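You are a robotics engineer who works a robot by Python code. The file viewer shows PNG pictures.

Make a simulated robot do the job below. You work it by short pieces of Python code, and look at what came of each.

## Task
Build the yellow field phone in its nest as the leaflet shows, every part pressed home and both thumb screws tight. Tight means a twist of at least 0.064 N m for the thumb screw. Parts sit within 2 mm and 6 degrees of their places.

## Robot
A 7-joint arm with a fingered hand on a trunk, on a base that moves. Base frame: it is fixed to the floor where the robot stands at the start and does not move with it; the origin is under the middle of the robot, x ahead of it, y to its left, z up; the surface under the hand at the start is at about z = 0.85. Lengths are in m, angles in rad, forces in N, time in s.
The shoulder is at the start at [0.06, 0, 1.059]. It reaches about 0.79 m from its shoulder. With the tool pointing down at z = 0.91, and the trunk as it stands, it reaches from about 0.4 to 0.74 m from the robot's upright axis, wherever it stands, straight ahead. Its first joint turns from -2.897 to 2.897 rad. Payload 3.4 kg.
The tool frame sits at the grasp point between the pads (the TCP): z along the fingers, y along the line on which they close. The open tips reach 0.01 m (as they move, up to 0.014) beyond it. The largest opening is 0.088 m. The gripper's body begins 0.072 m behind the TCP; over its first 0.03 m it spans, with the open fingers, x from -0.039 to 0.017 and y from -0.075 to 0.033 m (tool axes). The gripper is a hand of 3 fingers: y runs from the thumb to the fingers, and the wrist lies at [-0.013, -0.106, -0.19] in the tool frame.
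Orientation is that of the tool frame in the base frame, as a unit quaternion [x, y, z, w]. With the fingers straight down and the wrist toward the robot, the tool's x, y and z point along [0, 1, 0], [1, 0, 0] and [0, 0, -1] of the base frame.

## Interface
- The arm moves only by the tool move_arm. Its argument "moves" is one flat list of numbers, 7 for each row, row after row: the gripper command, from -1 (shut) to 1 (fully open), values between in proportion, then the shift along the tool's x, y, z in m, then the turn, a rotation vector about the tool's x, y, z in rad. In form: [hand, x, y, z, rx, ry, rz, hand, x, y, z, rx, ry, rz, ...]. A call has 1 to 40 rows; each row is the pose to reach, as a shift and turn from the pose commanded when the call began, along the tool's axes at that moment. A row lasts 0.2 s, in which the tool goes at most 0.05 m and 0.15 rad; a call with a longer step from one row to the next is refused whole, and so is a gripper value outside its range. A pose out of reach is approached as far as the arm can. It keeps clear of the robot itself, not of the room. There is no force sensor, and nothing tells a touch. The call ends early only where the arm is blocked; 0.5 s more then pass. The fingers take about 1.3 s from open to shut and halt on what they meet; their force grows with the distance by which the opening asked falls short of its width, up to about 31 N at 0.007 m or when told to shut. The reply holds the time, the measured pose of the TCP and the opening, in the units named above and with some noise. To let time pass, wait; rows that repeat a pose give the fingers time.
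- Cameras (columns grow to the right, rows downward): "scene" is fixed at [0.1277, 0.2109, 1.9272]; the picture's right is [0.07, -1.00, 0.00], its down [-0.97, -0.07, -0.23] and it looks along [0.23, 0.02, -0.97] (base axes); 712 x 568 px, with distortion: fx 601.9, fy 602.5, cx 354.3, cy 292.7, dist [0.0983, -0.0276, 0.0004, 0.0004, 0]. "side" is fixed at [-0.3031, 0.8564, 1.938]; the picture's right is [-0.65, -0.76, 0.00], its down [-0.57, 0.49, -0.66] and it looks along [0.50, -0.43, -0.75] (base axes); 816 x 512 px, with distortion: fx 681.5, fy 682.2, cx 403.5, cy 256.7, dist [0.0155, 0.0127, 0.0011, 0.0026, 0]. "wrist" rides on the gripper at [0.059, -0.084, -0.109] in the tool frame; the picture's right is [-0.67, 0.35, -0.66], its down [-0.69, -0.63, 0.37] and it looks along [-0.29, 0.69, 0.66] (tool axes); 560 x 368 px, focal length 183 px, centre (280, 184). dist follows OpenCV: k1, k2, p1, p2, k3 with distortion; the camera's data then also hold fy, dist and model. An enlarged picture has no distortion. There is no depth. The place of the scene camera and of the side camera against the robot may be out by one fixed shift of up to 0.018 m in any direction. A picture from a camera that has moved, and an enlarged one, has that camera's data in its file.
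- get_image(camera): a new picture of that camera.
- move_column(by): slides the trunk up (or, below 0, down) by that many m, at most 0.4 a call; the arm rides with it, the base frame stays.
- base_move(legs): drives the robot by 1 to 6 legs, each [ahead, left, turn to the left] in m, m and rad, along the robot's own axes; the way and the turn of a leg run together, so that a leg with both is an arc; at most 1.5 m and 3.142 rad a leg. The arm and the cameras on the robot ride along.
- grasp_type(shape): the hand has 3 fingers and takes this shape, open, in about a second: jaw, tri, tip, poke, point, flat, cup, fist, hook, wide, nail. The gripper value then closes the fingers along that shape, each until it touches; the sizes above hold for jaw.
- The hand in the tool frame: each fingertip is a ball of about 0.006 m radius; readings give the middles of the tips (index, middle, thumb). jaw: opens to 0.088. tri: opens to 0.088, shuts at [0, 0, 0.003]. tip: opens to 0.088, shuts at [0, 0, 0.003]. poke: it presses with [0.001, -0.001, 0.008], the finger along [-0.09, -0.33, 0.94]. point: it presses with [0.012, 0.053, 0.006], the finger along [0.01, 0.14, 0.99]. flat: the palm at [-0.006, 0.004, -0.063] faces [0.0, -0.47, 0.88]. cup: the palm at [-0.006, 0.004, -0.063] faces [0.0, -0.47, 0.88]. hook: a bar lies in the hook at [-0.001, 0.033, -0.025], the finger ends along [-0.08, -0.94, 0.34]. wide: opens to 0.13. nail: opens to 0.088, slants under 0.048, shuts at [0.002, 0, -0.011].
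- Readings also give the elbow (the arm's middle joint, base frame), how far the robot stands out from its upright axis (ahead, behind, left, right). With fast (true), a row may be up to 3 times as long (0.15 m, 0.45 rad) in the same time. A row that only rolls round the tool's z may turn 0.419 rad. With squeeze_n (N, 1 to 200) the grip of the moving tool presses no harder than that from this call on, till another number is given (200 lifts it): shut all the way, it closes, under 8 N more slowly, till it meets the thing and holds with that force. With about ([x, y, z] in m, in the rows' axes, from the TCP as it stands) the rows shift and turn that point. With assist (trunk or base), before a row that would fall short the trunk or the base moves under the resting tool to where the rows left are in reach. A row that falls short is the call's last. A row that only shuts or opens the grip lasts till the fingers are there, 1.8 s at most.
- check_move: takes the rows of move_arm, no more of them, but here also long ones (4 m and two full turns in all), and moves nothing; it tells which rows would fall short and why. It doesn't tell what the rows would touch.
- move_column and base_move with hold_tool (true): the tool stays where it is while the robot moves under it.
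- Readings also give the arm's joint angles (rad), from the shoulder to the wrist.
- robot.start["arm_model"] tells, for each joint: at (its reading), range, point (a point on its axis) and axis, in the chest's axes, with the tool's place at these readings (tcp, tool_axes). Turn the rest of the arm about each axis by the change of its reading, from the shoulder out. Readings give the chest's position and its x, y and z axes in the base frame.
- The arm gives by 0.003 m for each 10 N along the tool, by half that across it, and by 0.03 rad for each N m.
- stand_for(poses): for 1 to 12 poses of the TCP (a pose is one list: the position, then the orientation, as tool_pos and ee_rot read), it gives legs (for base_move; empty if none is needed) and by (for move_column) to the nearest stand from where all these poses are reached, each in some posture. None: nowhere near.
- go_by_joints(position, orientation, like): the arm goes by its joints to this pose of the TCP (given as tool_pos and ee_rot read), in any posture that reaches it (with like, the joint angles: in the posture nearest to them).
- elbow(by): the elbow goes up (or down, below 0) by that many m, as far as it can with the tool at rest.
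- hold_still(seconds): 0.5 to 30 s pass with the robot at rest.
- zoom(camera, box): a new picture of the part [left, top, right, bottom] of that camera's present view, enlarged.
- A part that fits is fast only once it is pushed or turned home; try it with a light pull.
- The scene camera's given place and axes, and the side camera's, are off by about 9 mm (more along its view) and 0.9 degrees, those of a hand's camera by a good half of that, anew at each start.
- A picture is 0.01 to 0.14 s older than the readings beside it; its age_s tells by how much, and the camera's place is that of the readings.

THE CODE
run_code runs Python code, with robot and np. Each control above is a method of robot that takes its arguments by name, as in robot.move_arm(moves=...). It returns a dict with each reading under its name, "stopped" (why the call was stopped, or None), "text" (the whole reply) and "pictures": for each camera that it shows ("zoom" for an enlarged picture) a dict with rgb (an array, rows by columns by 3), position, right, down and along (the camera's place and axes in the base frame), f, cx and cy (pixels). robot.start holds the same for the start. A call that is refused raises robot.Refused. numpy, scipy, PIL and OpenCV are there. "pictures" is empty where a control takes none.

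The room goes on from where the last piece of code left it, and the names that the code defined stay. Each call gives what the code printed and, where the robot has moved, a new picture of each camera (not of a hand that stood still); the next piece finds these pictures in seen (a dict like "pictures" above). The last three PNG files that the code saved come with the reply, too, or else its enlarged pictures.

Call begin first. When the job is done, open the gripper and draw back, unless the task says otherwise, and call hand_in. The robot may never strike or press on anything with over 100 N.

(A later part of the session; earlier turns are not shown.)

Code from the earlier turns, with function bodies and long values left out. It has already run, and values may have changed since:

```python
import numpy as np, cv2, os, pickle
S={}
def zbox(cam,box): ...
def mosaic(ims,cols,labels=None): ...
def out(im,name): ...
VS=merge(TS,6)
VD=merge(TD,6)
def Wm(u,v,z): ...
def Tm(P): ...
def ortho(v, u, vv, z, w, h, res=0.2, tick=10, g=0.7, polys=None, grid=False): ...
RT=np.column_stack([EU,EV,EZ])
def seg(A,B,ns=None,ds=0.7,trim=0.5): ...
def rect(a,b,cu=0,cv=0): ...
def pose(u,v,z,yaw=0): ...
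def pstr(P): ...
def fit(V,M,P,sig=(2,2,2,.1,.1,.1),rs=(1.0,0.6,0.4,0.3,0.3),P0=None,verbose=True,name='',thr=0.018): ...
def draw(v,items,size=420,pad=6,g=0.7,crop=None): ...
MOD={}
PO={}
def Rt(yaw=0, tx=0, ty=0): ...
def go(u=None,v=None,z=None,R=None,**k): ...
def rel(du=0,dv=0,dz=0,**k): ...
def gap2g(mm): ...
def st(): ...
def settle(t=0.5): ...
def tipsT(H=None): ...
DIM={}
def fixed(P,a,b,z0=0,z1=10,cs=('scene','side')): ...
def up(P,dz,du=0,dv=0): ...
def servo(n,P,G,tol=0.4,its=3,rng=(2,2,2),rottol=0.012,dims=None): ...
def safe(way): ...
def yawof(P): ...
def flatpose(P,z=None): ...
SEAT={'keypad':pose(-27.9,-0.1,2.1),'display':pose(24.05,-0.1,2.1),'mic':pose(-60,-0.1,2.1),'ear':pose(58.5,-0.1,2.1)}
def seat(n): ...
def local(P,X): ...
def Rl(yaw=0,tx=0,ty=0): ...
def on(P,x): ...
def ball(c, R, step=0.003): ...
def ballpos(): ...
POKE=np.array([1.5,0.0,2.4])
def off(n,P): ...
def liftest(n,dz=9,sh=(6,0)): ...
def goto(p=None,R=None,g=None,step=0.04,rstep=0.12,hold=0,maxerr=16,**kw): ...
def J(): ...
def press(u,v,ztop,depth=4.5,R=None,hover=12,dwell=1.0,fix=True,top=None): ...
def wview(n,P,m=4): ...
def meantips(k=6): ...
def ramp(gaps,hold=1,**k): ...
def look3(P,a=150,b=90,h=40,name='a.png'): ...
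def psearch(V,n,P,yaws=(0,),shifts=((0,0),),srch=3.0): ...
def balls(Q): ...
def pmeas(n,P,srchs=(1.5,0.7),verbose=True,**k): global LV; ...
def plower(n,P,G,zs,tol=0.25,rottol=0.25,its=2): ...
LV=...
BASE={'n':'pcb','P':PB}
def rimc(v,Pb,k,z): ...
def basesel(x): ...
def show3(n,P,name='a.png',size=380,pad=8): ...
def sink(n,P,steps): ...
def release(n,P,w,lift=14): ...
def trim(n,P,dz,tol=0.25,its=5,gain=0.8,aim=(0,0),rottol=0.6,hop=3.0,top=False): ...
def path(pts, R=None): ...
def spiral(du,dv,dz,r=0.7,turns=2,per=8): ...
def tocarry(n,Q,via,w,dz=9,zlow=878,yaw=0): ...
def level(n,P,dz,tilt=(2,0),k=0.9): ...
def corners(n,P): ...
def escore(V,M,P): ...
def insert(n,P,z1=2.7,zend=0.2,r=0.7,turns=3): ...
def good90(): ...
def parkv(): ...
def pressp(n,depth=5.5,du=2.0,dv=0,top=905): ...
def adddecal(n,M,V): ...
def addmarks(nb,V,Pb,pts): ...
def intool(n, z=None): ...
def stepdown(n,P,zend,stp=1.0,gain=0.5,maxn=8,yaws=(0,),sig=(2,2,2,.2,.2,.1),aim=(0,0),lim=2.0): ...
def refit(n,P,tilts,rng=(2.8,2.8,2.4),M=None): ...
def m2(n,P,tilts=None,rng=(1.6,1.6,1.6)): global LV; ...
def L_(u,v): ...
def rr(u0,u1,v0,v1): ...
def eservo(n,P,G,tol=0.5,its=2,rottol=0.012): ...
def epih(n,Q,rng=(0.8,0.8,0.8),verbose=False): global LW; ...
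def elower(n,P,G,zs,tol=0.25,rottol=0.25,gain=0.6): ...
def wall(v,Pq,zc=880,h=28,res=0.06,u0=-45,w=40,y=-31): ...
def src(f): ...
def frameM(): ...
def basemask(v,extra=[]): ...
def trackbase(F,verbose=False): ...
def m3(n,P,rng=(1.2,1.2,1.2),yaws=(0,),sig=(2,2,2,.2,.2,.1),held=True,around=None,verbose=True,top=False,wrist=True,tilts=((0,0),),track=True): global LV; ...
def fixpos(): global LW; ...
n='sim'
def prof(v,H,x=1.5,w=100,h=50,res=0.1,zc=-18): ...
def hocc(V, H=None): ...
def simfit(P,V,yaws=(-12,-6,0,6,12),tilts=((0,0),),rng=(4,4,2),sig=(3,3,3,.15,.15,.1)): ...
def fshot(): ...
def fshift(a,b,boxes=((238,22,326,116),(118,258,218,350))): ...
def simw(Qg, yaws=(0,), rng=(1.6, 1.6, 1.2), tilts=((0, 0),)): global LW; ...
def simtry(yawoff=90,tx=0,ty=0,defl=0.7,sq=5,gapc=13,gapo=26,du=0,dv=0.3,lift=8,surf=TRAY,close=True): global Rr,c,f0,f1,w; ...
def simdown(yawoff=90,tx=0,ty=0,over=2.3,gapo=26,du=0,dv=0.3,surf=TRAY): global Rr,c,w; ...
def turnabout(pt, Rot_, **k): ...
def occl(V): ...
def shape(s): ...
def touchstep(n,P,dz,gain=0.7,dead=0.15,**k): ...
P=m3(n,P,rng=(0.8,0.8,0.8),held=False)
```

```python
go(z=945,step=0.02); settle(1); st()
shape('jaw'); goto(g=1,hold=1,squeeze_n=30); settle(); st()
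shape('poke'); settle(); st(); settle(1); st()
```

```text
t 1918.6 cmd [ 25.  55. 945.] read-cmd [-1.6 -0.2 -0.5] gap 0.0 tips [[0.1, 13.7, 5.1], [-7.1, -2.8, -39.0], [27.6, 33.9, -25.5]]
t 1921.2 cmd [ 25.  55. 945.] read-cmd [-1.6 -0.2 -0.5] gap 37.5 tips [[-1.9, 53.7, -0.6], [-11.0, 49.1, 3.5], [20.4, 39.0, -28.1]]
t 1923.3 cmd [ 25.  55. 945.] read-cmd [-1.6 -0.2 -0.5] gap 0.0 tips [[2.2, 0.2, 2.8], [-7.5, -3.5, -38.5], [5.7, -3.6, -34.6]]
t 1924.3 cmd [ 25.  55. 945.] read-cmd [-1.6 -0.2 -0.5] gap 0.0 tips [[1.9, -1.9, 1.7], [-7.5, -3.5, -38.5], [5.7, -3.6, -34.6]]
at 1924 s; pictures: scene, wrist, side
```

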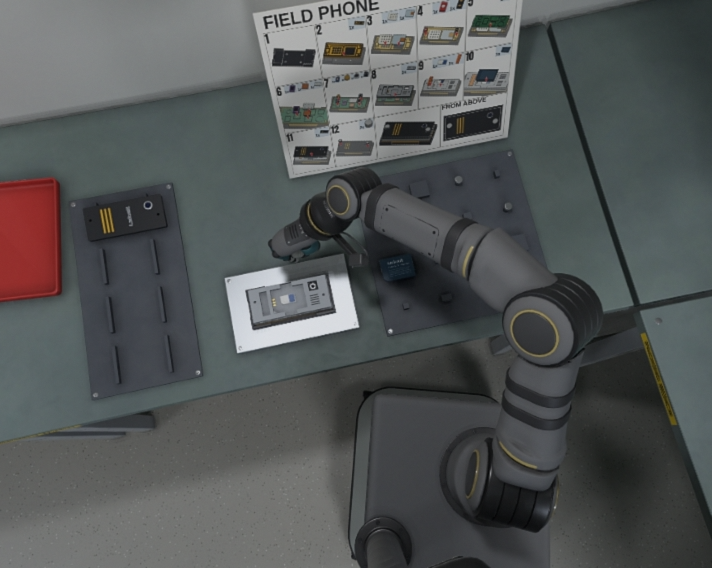

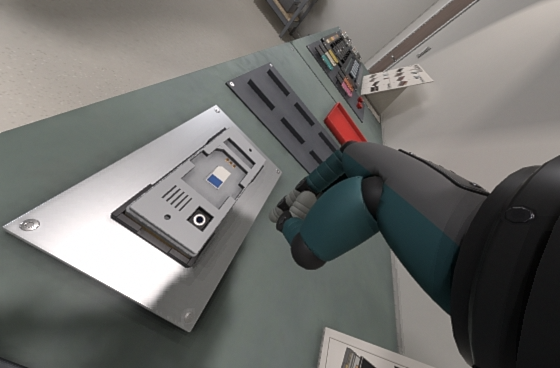

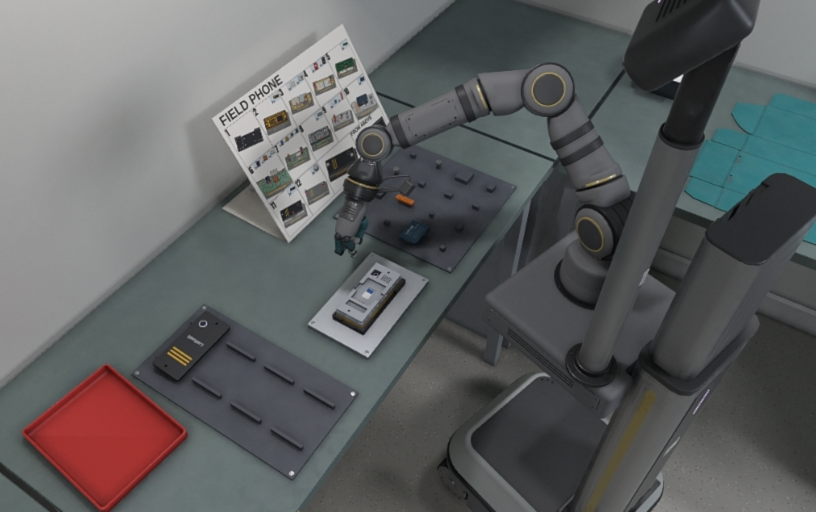

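```python
def touchat(u,v,ztop,R=None,hover=10,top=905,depth=1.5):
    R=Rt(90) if R is None else R; c=np.array([u,v,ztop+6.2])
    zt=max(c[2]+hover+4,top); safe([(Wm(u,v,zt),R),(Wm(u,v,ztop),R)])
    ball((u,v,max(zt,ballpos()[2])),R,0.015); ball((u,v,c[2]+hover),R,0.005); settle()
    b=on(fixpos(),POKE); e=c+[0,0,hover]-b; print('  corr',e.round(1))
    if np.linalg.norm(e)>4.5: raise RuntimeError('hand is off')
    rel(e[0],e[1],e[2]-hover+1.5,step=0.003); settle(); rel(dz=-1.5-depth,step=0.001); settle(); print('  ball',on(fixpos(),POKE).round(1)); st()
c=on(P,(1,-0.5,0.9)); touchat(*c,depth=1.6)
rel(2.6,-1.8,0,step=0.0008); settle(); st(); print('  ball',on(fixpos(),POKE).round(1))
P=m3(n,up(P,-0.3,0.8,-0.5),rng=(1.6,1.6,0.8),yaws=(-2,0,2)); corners(n,P); show3(n,P,pad=6,size=450)
```

```text
corr [-0.1  0.6  0. ]
  ball [ -2.8   0.8 894. ]
t 1931.6 cmd [ -2.8    3.2  894.48] read-cmd [ 0.5 -2.4  1.7] gap 0.0 tips [[1.7, -2.2, 1.7], [-7.5, -3.5, -38.5], [5.7, -3.6, -34.6]]
t 1933.3 cmd [ -0.2    1.4  894.48] read-cmd [ 0.3 -0.3  2.4] gap 0.0 tips [[2.4, 1.7, 3.0], [-7.5, -3.5, -38.5], [5.7, -3.6, -34.6]]
  ball [  0.3   0.1 895.1]
sim off seat (-1.33 0.93 -0.13 | 3.23 1.43 yaw 1.82) abs (-3.68 1.58 886.51 | 3.28 1.38 yaw 1.79) ['scene 39/100 0.09', 'side 70/102 0.07', 'wrist 74/133 0.06'] sd [0.07 0.06 0.09]
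[[-13.81, -7.09, -0.24], [11.61, -6.28, -0.88], [11.15, 8.95, -0.02], [-14.27, 8.14, 0.62]]
at 1933 s; pictures: scene, wrist, side, a.png
```

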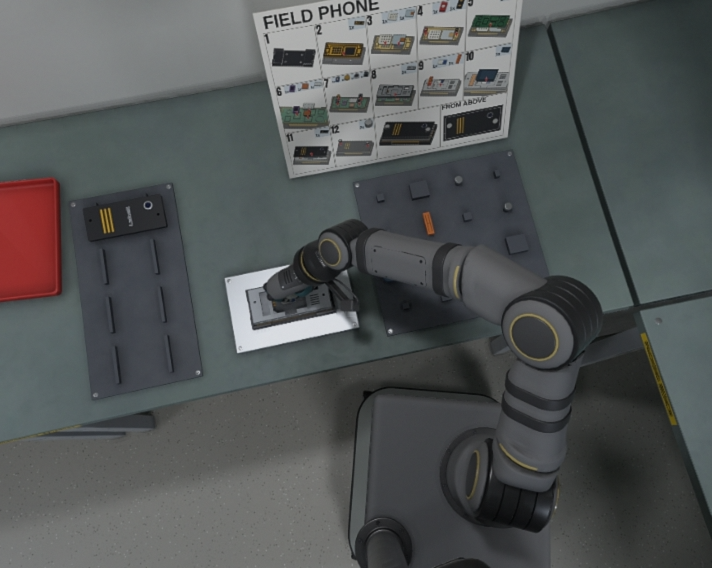

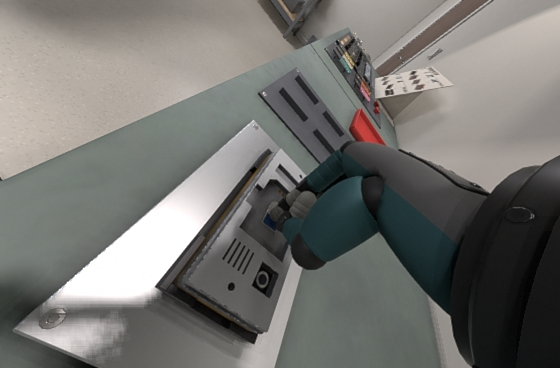

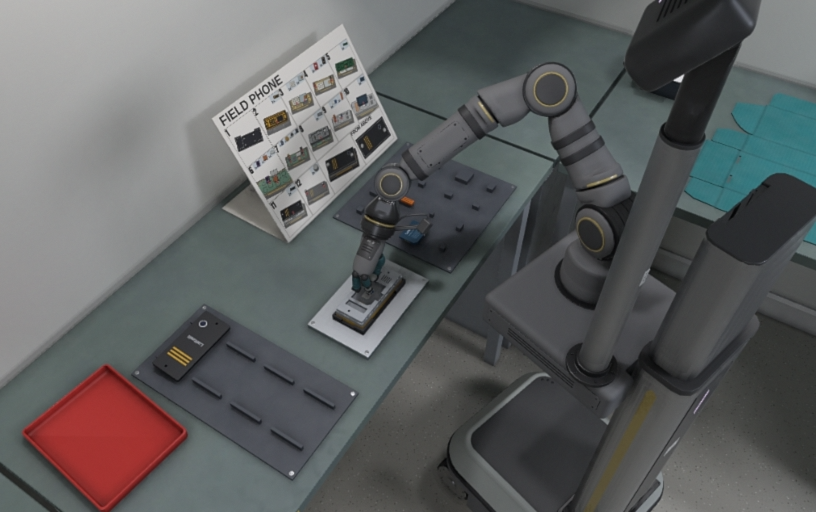

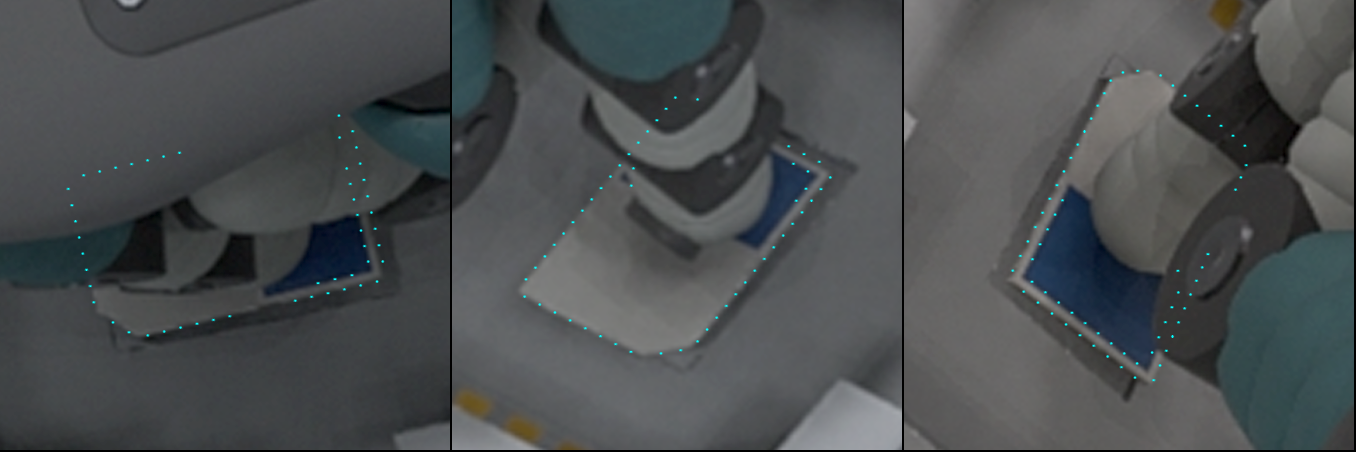

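```python
for d in ((1.5,-2.0,0.5),(1.5,-1.5,0.0)):
    rel(*d,step=0.0008); settle(); st()
    P=m3(n,P,rng=(1.6,1.6,0.8),yaws=(-2,0,2))
corners(n,P); show3(n,P,pad=6,size=450)
```

```text
t 1934.8 cmd [  1.3   -0.6  894.98] read-cmd [-1.1  1.4  1.1] gap 0.0 tips [[2.5, 1.8, 3.1], [-7.5, -3.5, -38.5], [5.7, -3.6, -34.6]]
sim off seat (-1.07 0.54 -0.01 | 3.88 1.84 yaw 1.67) abs (-3.41 1.14 886.65 | 3.87 1.82 yaw 1.66) ['scene 34/101 0.07', 'side 59/110 0.10', 'wrist 80/141 0.07'] sd [0.08 0.06 0.08]
t 1936.7 cmd [  2.8   -2.1  894.98] read-cmd [-1.4 -1.3  2.5] gap 0.0 tips [[1.1, 3.0, 3.4], [-7.5, -3.5, -38.5], [5.7, -3.6, -34.6]]
sim off seat (-0.59 0.60 0.39 | 3.75 -0.15 yaw 3.28) abs (-2.95 1.14 887.03 | 3.65 -0.13 yaw 3.39) ['scene 3/105 0.27', 'side 35/101 0.15', 'wrist 50/128 0.09'] sd [0.1  0.07 0.09]
[[-12.86, -7.73, -0.14], [12.55, -6.27, -0.08], [11.67, 8.93, 0.92], [-13.73, 7.47, 0.85]]
at 1937 s; pictures: scene, wrist, side, a.png
```

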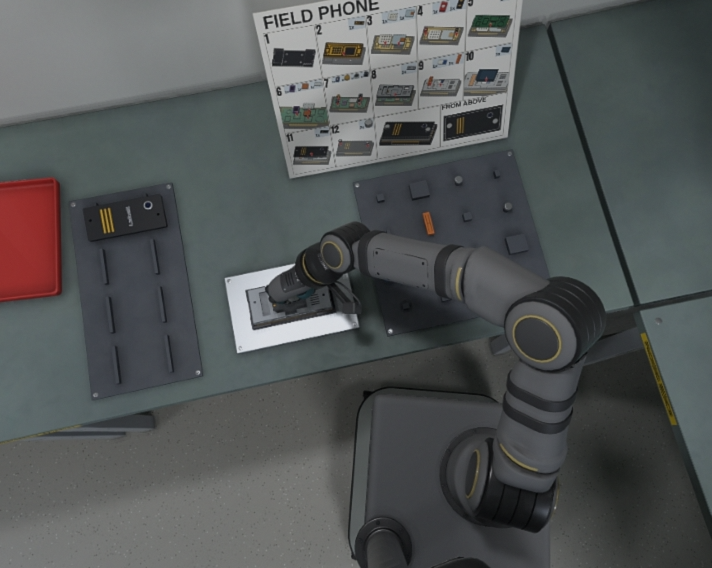

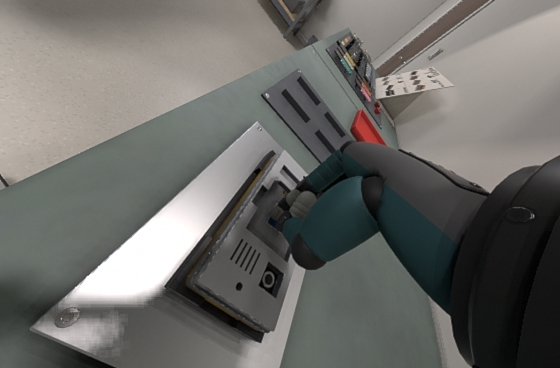

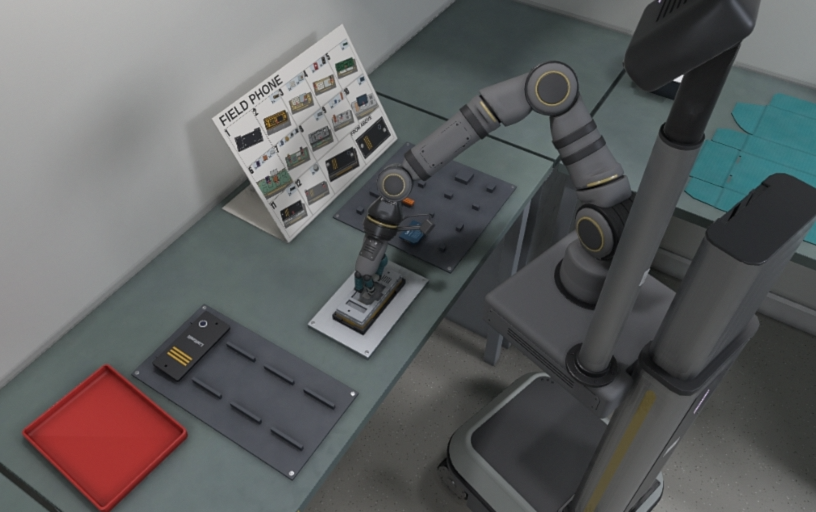

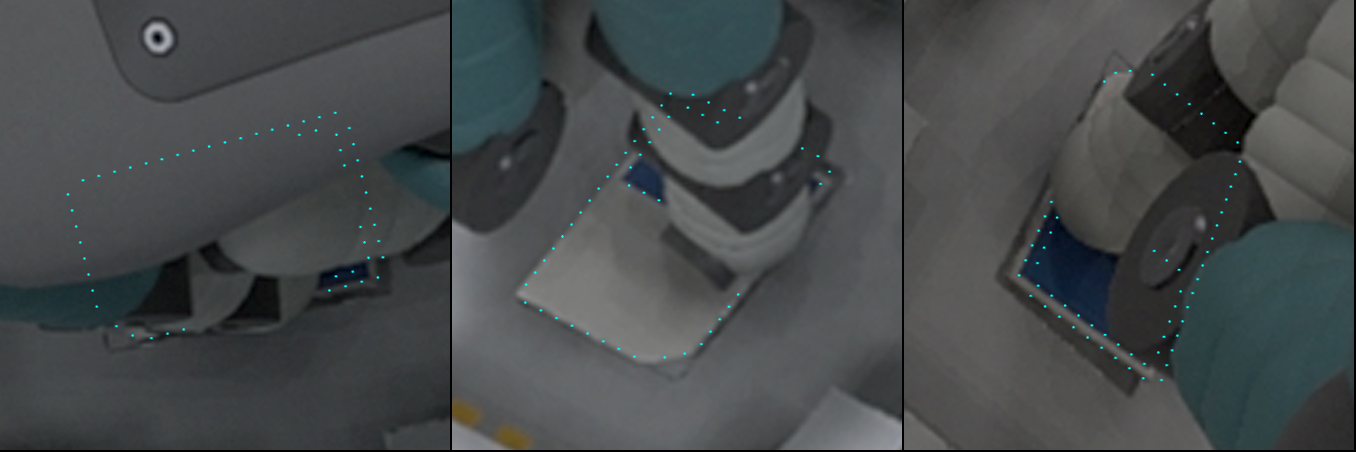

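```python
rel(-2,1,1.5,step=0.001); rel(dz=10,step=0.003); go(10,30,915,step=0.01); settle()
P=m3(n,up(P,-0.3),rng=(1.2,1.2,0.8),yaws=(-2,0,2)); corners(n,P)
zf=BASE['P'][1][2]+9.1
c=on(P,(3,7.5+3.2+2.5,0)); touchat(c[0],c[1],zf,depth=0.9)
for k in range(3):
    rel(0,-1.6,0,step=0.0008); settle(); print(on(fixpos(),POKE).round(1)); st()
    P=m3(n,P,rng=(1.2,1.6,0.8),yaws=(-2,0,2))
corners(n,P); show3(n,P,pad=8,size=450)
```

```text
sim off seat (-1.07 0.46 0.08 | 2.33 2.32 yaw 1.94) abs (-3.46 1.03 886.74 | 2.34 2.42 yaw 2.01) ['scene 60/157 0.18', 'side 118/157 0.11', 'wrist 104/157 0.11'] sd [0.04 0.04 0.07]
[[-13.53, -7.59, 0.28], [11.88, -6.73, -0.75], [11.39, 8.51, -0.13], [-14.02, 7.64, 0.9]]
  corr [-0.1  0.2  0.3]
  ball [ -0.6  14.6 894.1]
t 1946.0 cmd [ -0.95  16.   895.39] read-cmd [-0.9 -0.5  0.5] gap 0.0 tips [[1.8, -1.2, 1.5], [-7.5, -3.5, -38.5], [5.7, -3.6, -34.6]]
[ -0.3  13.8 893.9]
t 1947.2 cmd [ -0.95  14.4  895.39] read-cmd [-0.5  0.7  0.7] gap 0.0 tips [[1.8, -1.2, 1.5], [-7.5, -3.5, -38.5], [5.7, -3.6, -34.6]]
sim off seat (-0.89 -0.43 -0.54 | 3.11 1.51 yaw 0.52) abs (-3.28 0.12 886.11 | 3.14 1.48 yaw 0.53) ['scene 81/157 0.15', 'side 95/157 0.10', 'wrist 96/157 0.11'] sd [0.03 0.04 0.07]
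[ -0.   11.5 894.5]
t 1948.8 cmd [ -0.95  12.8  895.39] read-cmd [0.9 0.7 2.6] gap 0.0 tips [[2.2, 0.5, 3.4], [-7.5, -3.5, -38.5], [5.7, -3.6, -34.6]]
sim off seat (-0.86 -0.46 -0.52 | 4.07 1.54 yaw 0.54) abs (-3.31 0.04 886.13 | 4.12 1.54 yaw 0.57) ['scene 61/144 0.16', 'side 81/152 0.13', 'wrist 79/150 0.14'] sd [0.03 0.04 0.07]
[ -0.8   9.4 894.9]
t 1950.5 cmd [ -0.95  11.2  895.39] read-cmd [-1.6 -0.9  1.5] gap 0.0 tips [[1.1, 2.8, 2.4], [-7.5, -3.5, -38.5], [5.7, -3.6, -34.6]]
sim off seat (-0.66 -0.45 -0.36 | -2.43 1.75 yaw 2.95) abs (-3.22 0.03 886.28 | -2.44 1.75 yaw 2.99) ['scene 86/141 0.11', 'side 103/135 0.09', 'wrist 116/141 0.08'] sd [0.03 0.05 0.06]
[[-12.96, -8.72, 0.35], [12.44, -7.41, -0.43], [11.63, 7.81, -1.08], [-13.77, 6.51, -0.3]]
at 1950 s; pictures: scene, wrist, side, a.png
```

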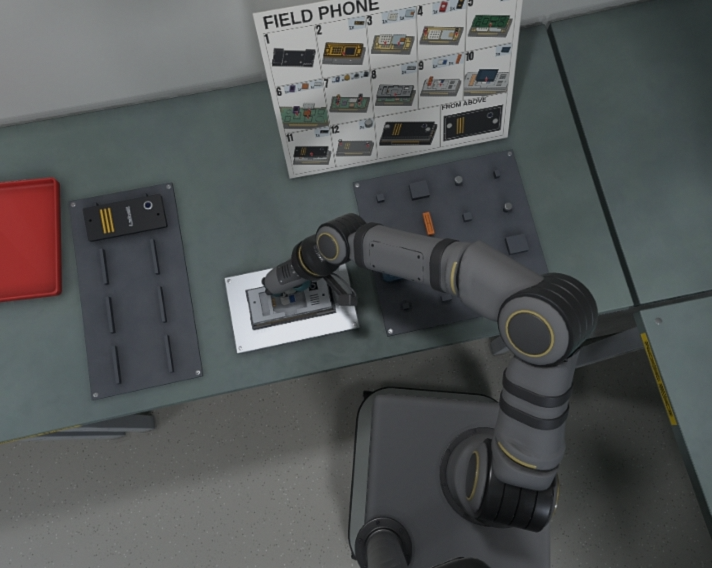

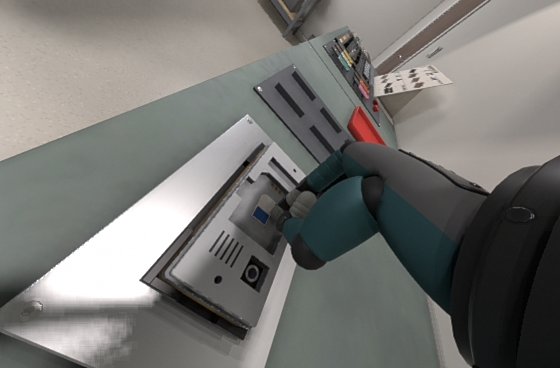

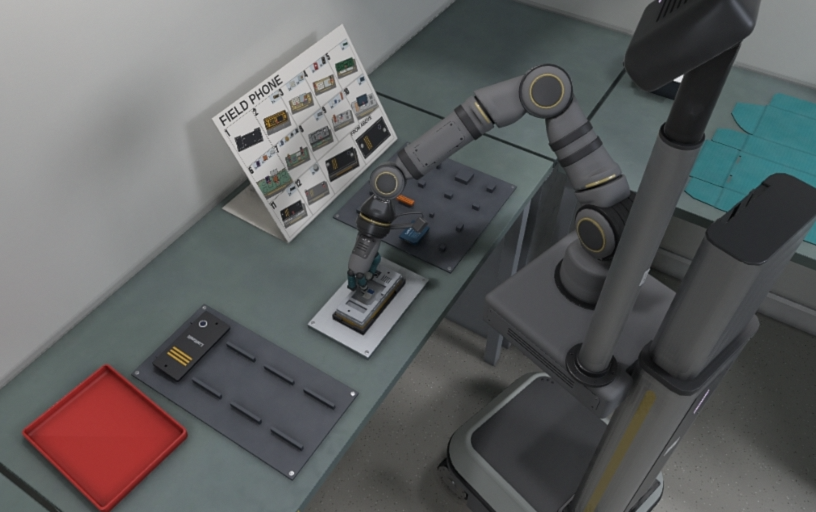

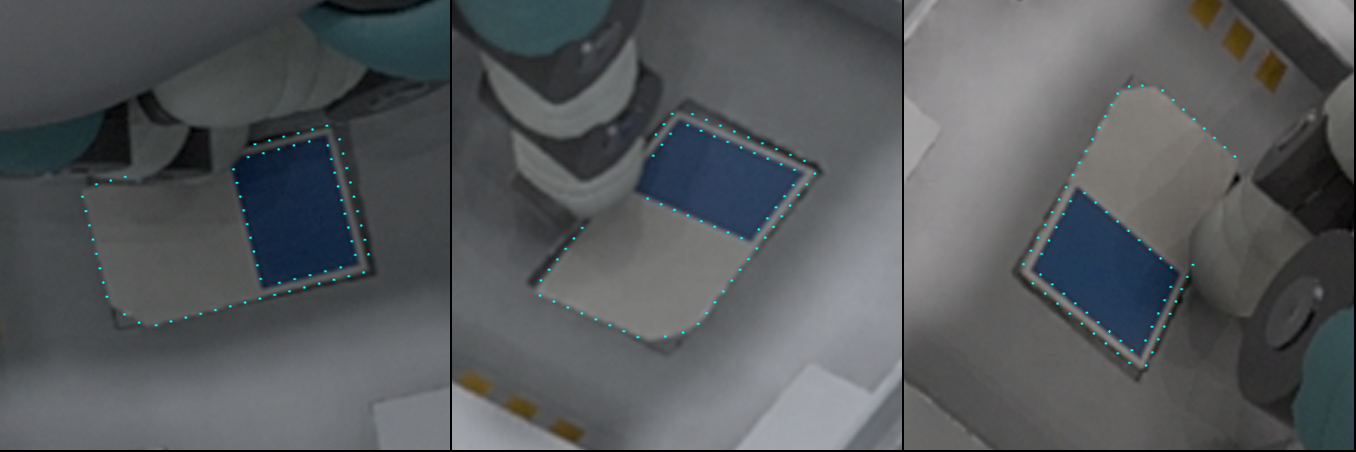

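```python
rel(0,1.5,2,step=0.001); rel(dz=8,step=0.003); settle()
P=m3(n,P,rng=(0.8,0.8,0.8),yaws=(-1,0,1))
c=on(P,(-12.5-2.5,3.5,0)); touchat(c[0],c[1],zf+0.3,depth=0.6)
for k in range(7):
    rel(1.2,0,0,step=0.0008); settle(); b=on(fixpos(),POKE); print(b.round(1)); st()
    P=m3(n,P,rng=(1.2,1.2,0.8),yaws=(-2,0,2)); E=off(n,P)
    if E[1][0]>-0.2 and abs(yawof(E))<1.3: break
corners(n,P); show3(n,P,pad=8,size=450)
```

```text
sim off seat (-0.64 -0.48 -0.34 | -3.38 1.63 yaw 2.97) abs (-3.39 0.24 886.31 | -3.39 1.64 yaw 2.99) ['scene 89/149 0.13', 'side 114/157 0.10', 'wrist 124/157 0.09'] sd [0.03 0.04 0.07]
  corr [-0.5  0.8  0.6]
  ball [-19.1   3.7 893.8]
t 1958.0 cmd [-19.02   5.28 896.25] read-cmd [-1.  -0.3  0.2] gap 0.0 tips [[2.5, -1.2, 2.4], [-7.5, -3.5, -38.5], [5.7, -3.6, -34.6]]
[-18.3   3.5 894.4]
t 1959.3 cmd [-17.82   5.28 896.25] read-cmd [-1.2 -0.7  0.4] gap 0.0 tips [[2.3, 1.0, 3.4], [-7.5, -3.5, -38.5], [5.7, -3.6, -34.6]]
sim off seat (-0.65 -0.40 -0.46 | -3.17 1.20 yaw 2.53) abs (-3.46 0.29 886.19 | -3.16 1.20 yaw 2.54) ['scene 61/141 0.11', 'side 93/134 0.08', 'wrist 118/153 0.09'] sd [0.04 0.05 0.09]
[-17.6   3.2 894.7]
t 1960.5 cmd [-16.62   5.28 896.25] read-cmd [-2.5 -2.1  0.5] gap 0.0 tips [[1.4, 2.1, 3.2], [-7.5, -3.5, -38.5], [5.7, -3.6, -34.6]]
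sim off seat (-0.63 -0.37 -0.49 | -3.06 0.98 yaw 2.36) abs (-3.45 0.30 886.16 | -3.06 0.97 yaw 2.37) ['scene 61/142 0.11', 'side 87/136 0.10', 'wrist 119/157 0.09'] sd [0.04 0.05 0.08]
[-16.2   2.6 894.1]
t 1962.0 cmd [-15.42   5.28 896.25] read-cmd [-0.9 -1.6  0.4] gap 0.0 tips [[2.1, -1.5, 1.4], [-7.5, -3.5, -38.5], [5.7, -3.6, -34.6]]
sim off seat (0.07 -0.48 -0.45 | -5.39 -0.62 yaw 1.84) abs (-2.73 0.18 886.19 | -5.39 -0.65 yaw 1.84) ['scene 55/135 0.12', 'side 99/128 0.07', 'wrist 114/144 0.08'] sd [0.04 0.05 0.09]
[-14.9   3.5 894.4]
t 1963.3 cmd [-14.22   5.28 896.25] read-cmd [-0.8  0.1  0.1] gap 0.0 tips [[1.5, -0.4, 2.6], [-7.5, -3.5, -38.5], [5.7, -3.6, -34.6]]
sim off seat (0.02 0.28 -0.78 | -1.22 1.00 yaw 0.22) abs (-2.79 0.94 885.88 | -1.14 1.08 yaw 0.25) ['scene 58/136 0.11', 'side 100/129 0.08', 'wrist 96/142 0.10'] sd [0.04 0.05 0.09]
[[-12.66, -7.39, -0.4], [12.77, -7.3, -0.84], [12.71, 7.96, -1.17], [-12.73, 7.86, -0.72]]
at 1963 s; pictures: scene, wrist, side, a.png
```

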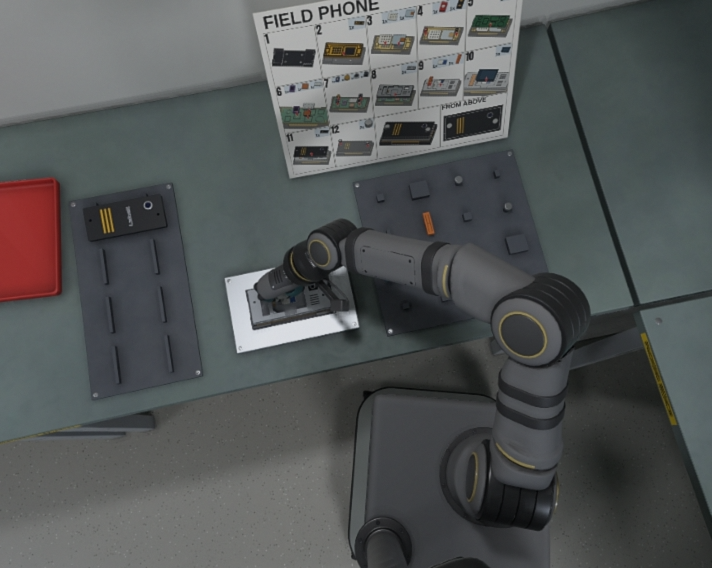

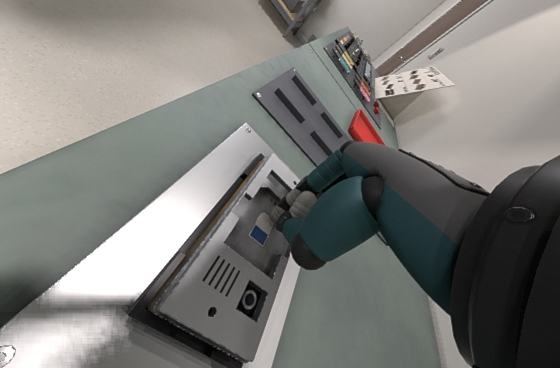

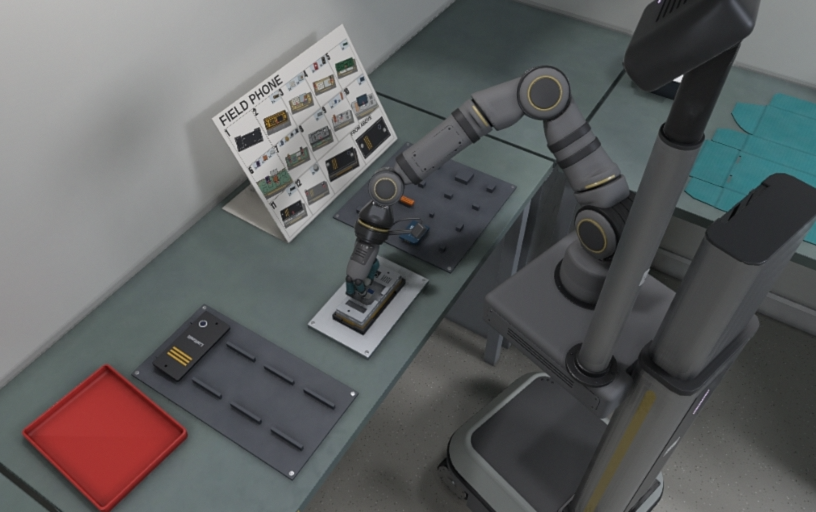

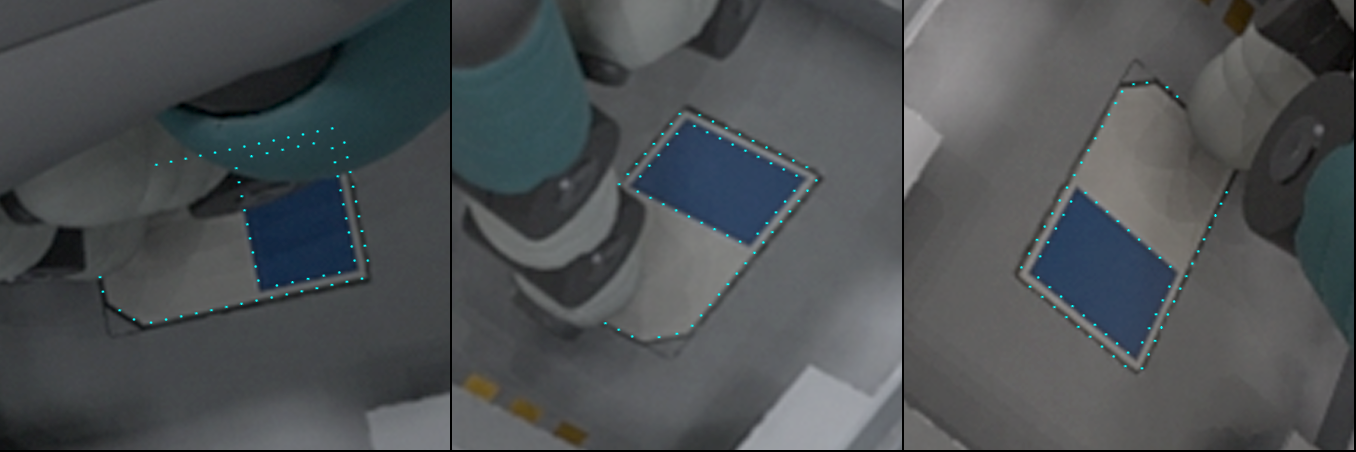

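```python
rel(dz=3,step=0.001); rel(dz=8,step=0.003)
BASE['placed']=['sim']; SEAT['sim']=pose(-2,0,7.9)
c=on(seat(n),(2,0,1.0)); press(c[0],c[1],c[2],depth=4.5,top=903)
parkv()
P=m3(n,up(seat(n),-0.2),rng=(0.8,0.8,0.8),held=False); corners(n,P)
out(mosaic([draw(v,[(MOD[n][:0].reshape(0,12) if False else MOD[n][::50],P)],size=500,pad=8,crop=[on(P,(x,y,0)) for x,y in rect(25,15)]) for v in LV],3),'a.png')
```

```text
corr [ 0.   0.6 -0.6]
  press give 4.7 ball [ -2.6   1.4 893.1] tip [ -1.    0.4 893.7]
sim off seat (-0.19 0.07 -0.31 | -4.06 0.58 yaw 0.80) abs (-2.99 0.68 885.95 | -2.94 0.93 yaw 1.26) ['scene 63/157 0.18', 'side 78/157 0.14', 'wrist 85/157 0.13'] sd [0.04 0.03 0.06]
[[-12.8, -7.71, 0.36], [12.64, -7.36, 0.1], [12.41, 7.86, -0.98], [-13.03, 7.5, -0.72]]
at 1976 s; pictures: scene, wrist, side, a.png
```

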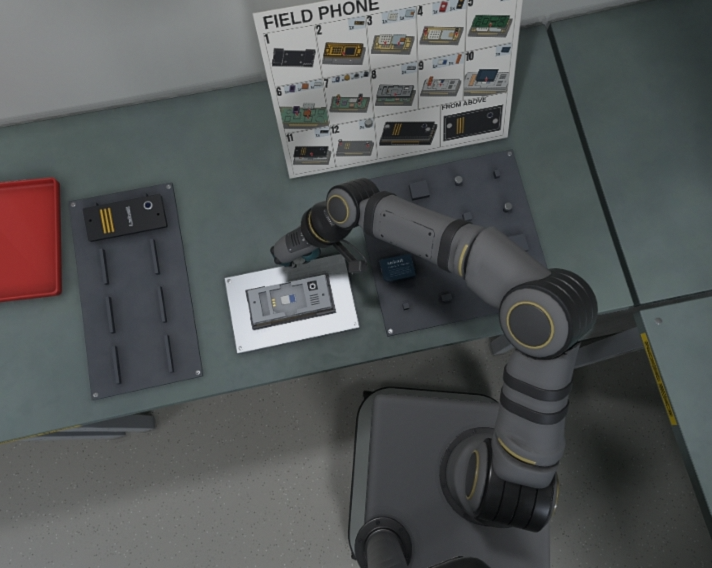

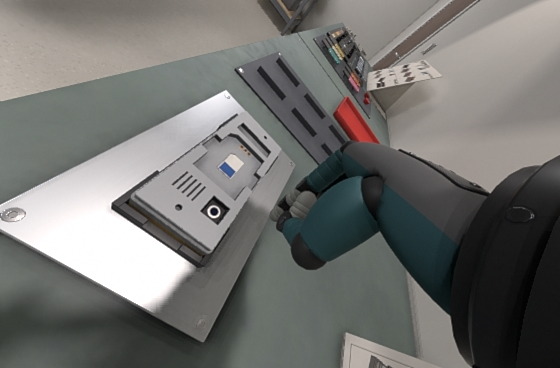

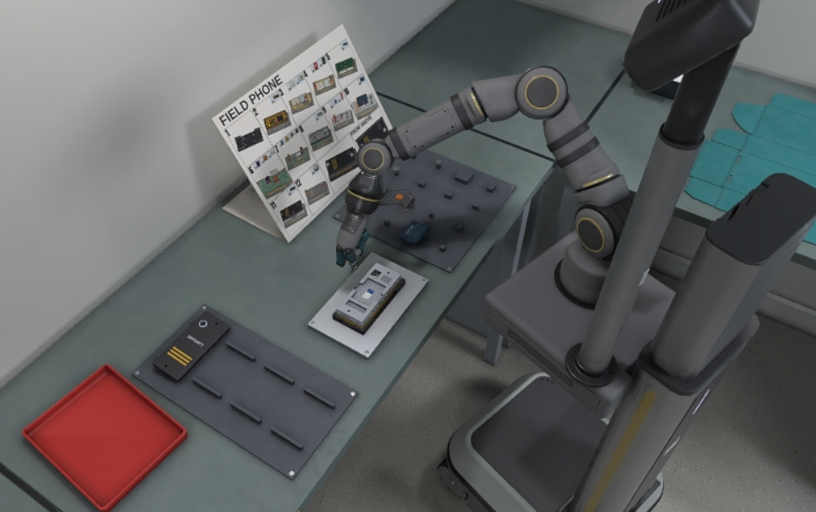

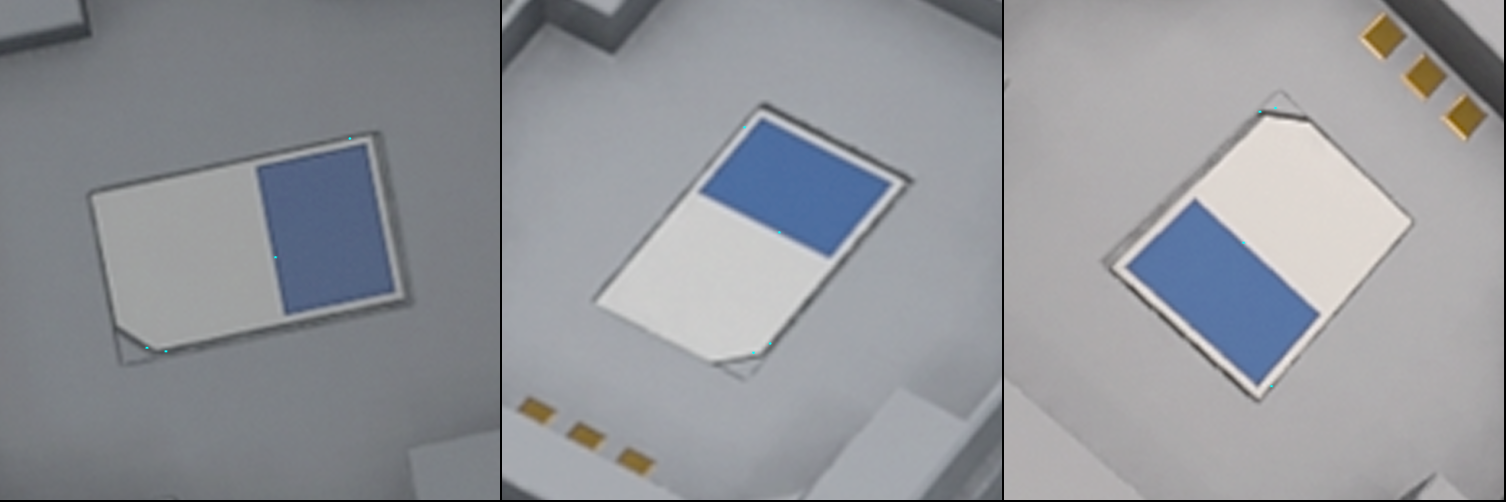

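```python
Md=MOD['sim'][101:]
Pq=fit(LV,Md,flatpose(P),sig=(1,1,1,.1,.1,.05),rs=(0.5,0.3,0.25),name='blue'); print(pstr(off('sim',Pq)))
n='ant'; print(pstr(PO[n]),DIM[n])
V=occl(fixed(PO[n],30,50,0,6)); Pa=fit(V,MOD[n],PO[n],name='ant now')
out(np.hstack([ortho(VS,272,90.6,871.85,30,56,0.08),ortho(VD,272,90.6,871.85,30,56,0.08)]),'a.png')
b=zbox('scene',[415,62,475,110]); out(b.rgb,'b.png')
```

```text
blue (-2.96 0.93 885.89 | 0.22 0.51 yaw 0.33) ['scene 36/56 0.12', 'side 55/56 0.04', 'wrist 53/56 0.05'] sd [0.04 0.08 0.1 ]
(-0.20 0.29 -0.26 | 0.22 0.51 yaw 0.29)
(272.12 90.57 866.20 | 0.00 0.00 yaw 0.17) [12.0256 41.9566  5.6497]
ant now (272.59 90.73 865.60 | 1.28 -0.81 yaw 0.19) ['scene 7/240 0.20', 'side 65/240 0.13'] sd [0.35 0.28 0.52]
at 1976 s; pictures: a.png, b.png
```

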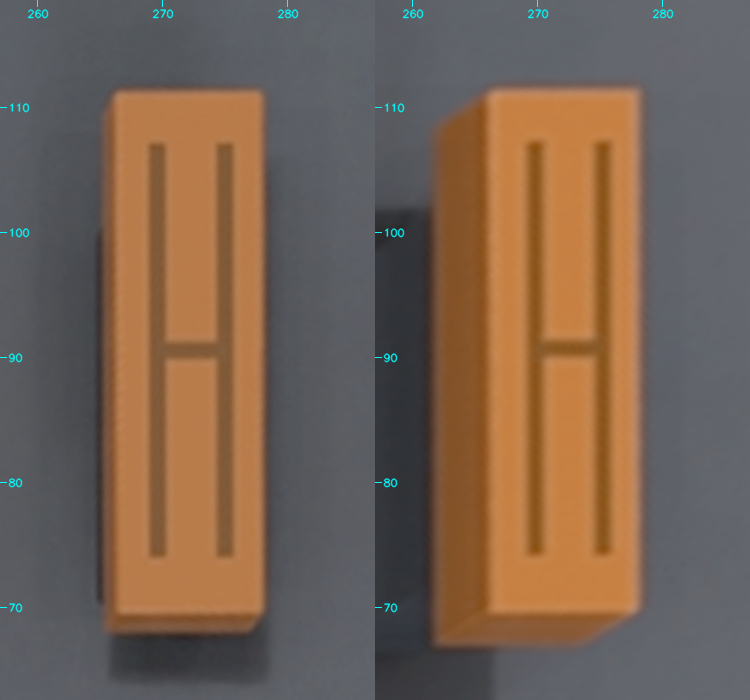

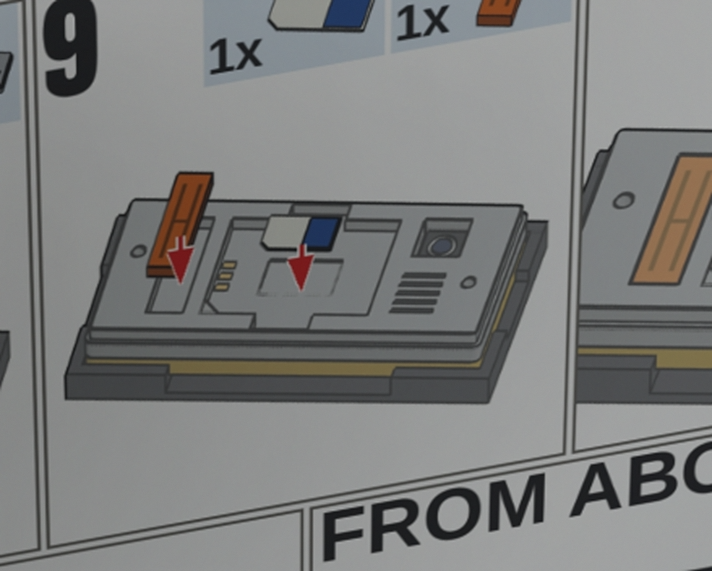

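```python
SEAT['sim']=pose(-2,0,7.7); SEAT['ant']=pose(-44,0,8.55); SEAT['bat']=pose(-2,0,8.55)
n='ant'; h=DIM[n][2]
dec=sum([seg((x,-16,h),(x,-1.2,h))+seg((x,1.2,h),(x,16,h)) for x in (-3.35,-2.15,2.15,3.35)],[])+seg((-2,0.6,h),(2,0.6,h))+seg((-2,-0.6,h),(2,-0.6,h))
adddecal(n,dec,[VS,VD])
go(z=950,step=0.02); go(150,60,960,Rt(90),step=0.03)
shape('jaw'); shape('nail'); goto(g=gap2g(17),hold=4,squeeze_n=20); settle(); st(); J()
P=PO[n]; Rr=Rl(yawof(P)+90); c=on(P,(0,0,0)); c[2]=869.6+6.6; c=c-Rr@np.array([1.8,0,-11]); R=RT@Rr
safe([(Wm(c[0],c[1],915),R),(Wm(*c),R)])
go(c[0],c[1],915,R,step=0.03); go(z=c[2]+12,step=0.012); settle()
w=servo(n,P,(Rr,c+[0,0,12]),tol=0.6,its=2); rel(dz=-11.5,step=0.004); settle()
w=servo(n,P,(Rr,c),tol=0.45,its=3); st(); J()
print('tips in part',[local(P,t).round(1).tolist() for t in tipsT(w.H)[::2]])
V=occl(fixed(P,30,50,0,6))+[w]; out(mosaic([draw(v,[(MOD[n][::3],P)],size=450,pad=10) for v in V],3),'a.png')
```

```text
decal (272.24 90.49 866.52 | 0.00 -0.00 yaw 0.07) ['scene 132/160 0.07', 'side 67/160 0.16'] sd [0.04 0.11 0.09]
[ -3.3318 -16.3932   5.9043] [ 3.3318 16.3932  5.9043] [ 0.0714 -0.1744  0.3246]
t 1984.1 cmd [150.  60. 960.] read-cmd [-3.1 -0.4  0.5] gap 16.3 tips [[2.2, 13.2, -10.3], [-7.4, -2.1, -40.6], [1.7, -15.5, -11.4]]
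joints [0.515, 0.703, 1.091, 1.67, 0.037, 0.997, -1.45]
servo 2 d=[-0.14  0.48 -0.66] rot(mrad)=[-0.3  0.8 -2.5]
servo 2 d=[-0.09 -0.45 -0.21] rot(mrad)=[ 2.   2.1 -2.1]
t 1993.0 cmd [271.75  92.46 864.46] read-cmd [-0.5  0.5 -1.2] gap 16.4 tips [[2.2, 13.2, -10.3], [-7.4, -2.1, -40.6], [1.7, -15.5, -11.4]]
joints [0.567, 1.002, 0.901, 1.456, -0.101, 1.072, -1.714]
tips in part [[-13.3, -0.8, 9.1], [15.4, -0.4, 10.2]]
at 1993 s; pictures: scene, wrist, side, a.png
```

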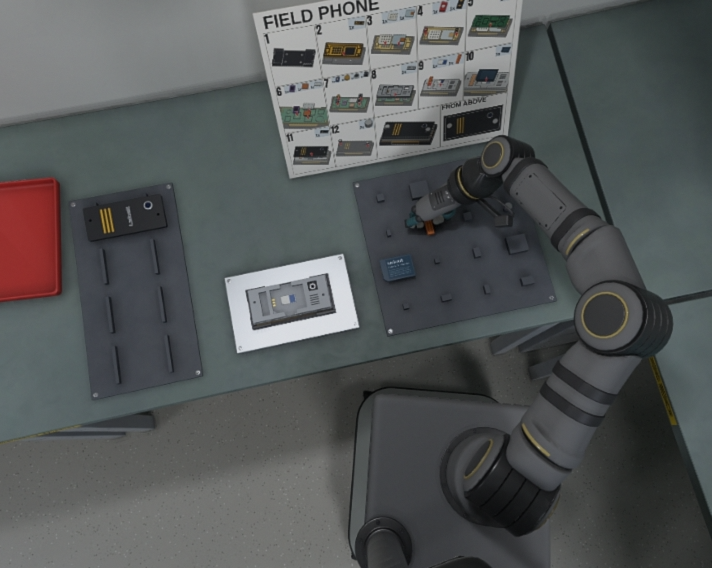

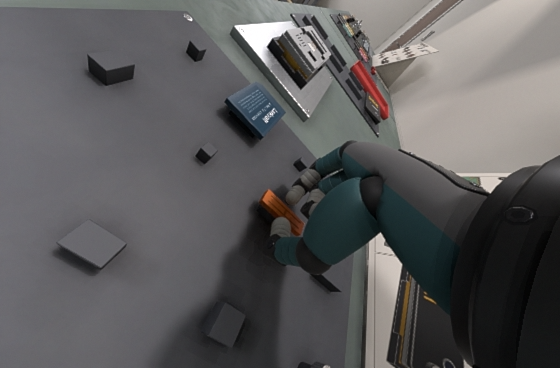

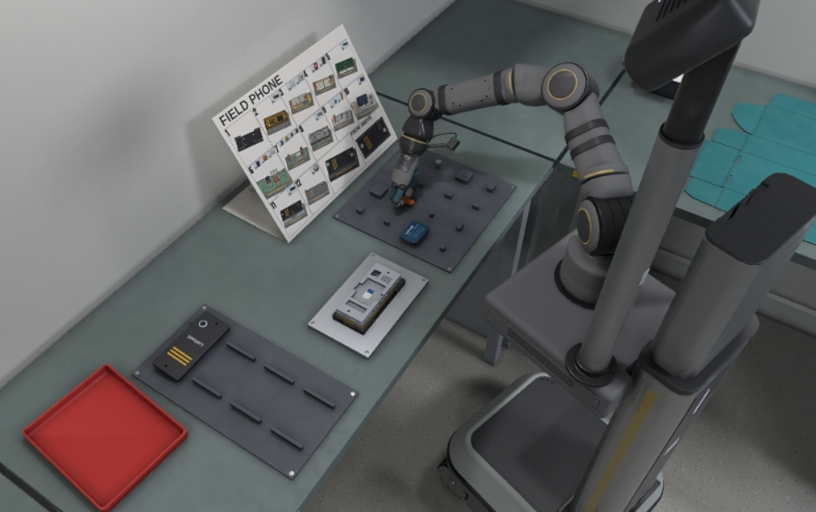

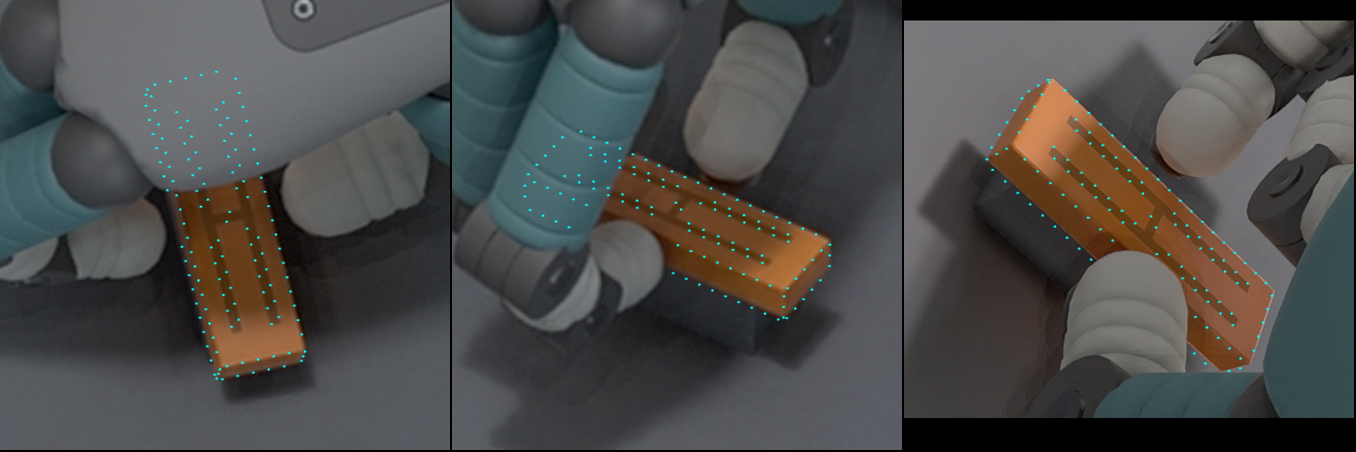

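```python
goto(g=gap2g(1),hold=5,squeeze_n=5); settle(); st()
Q=liftest(n,dz=6,sh=(4,0))
```

```text
t 1995.2 cmd [271.75  92.46 864.46] read-cmd [-0.5  0.5 -0.8] gap 8.2 tips [[3.7, 7.5, -10.9], [-7.5, -2.5, -46.8], [2.3, -12.1, -12.0]]
t 1998.8 cmd [271.75  92.46 870.46] read-cmd [ 0.4 -0.8 -1. ] gap 6.9 tips [[3.7, 7.5, -10.9], [-7.4, -2.0, -48.4], [2.3, -12.1, -12.0]]
ant (273.48 89.98 871.15 | 4.25 3.92 yaw 2.30) ['scene 111/333 0.11', 'side 89/307 0.18'] sd [0.12 0.08 0.15]
  wrist (271.98 89.36 869.72 | 4.62 6.09 yaw 1.56) ['wrist 181/291 0.08'] sd [0.3  0.18 0.34]
tips in part [[-9.0, -1.8, 10.5], [10.4, -0.8, 13.5]]
shift [-0.25  0.42  0.46] turn [-0.3 -0.9  0.4]
t 2003.1 cmd [271.75  92.46 870.46] read-cmd [-0.1  0.8 -0.2] gap 6.9 tips [[3.7, 7.5, -10.9], [-7.4, -2.0, -48.4], [2.3, -12.1, -12.0]]
ant (272.66 91.64 871.76 | 4.28 -0.72 yaw 1.75) ['scene 78/328 0.10', 'side 36/303 0.37'] sd [0.15 0.11 0.18]
  wrist (271.57 91.79 870.80 | 4.12 5.19 yaw 2.22) ['wrist 212/293 0.06'] sd [0.29 0.18 0.33]
tips in part [[-8.4, -1.1, 9.7], [11.2, -0.2, 10.4]]
at 2003 s; pictures: scene, wrist, side, a.png
```

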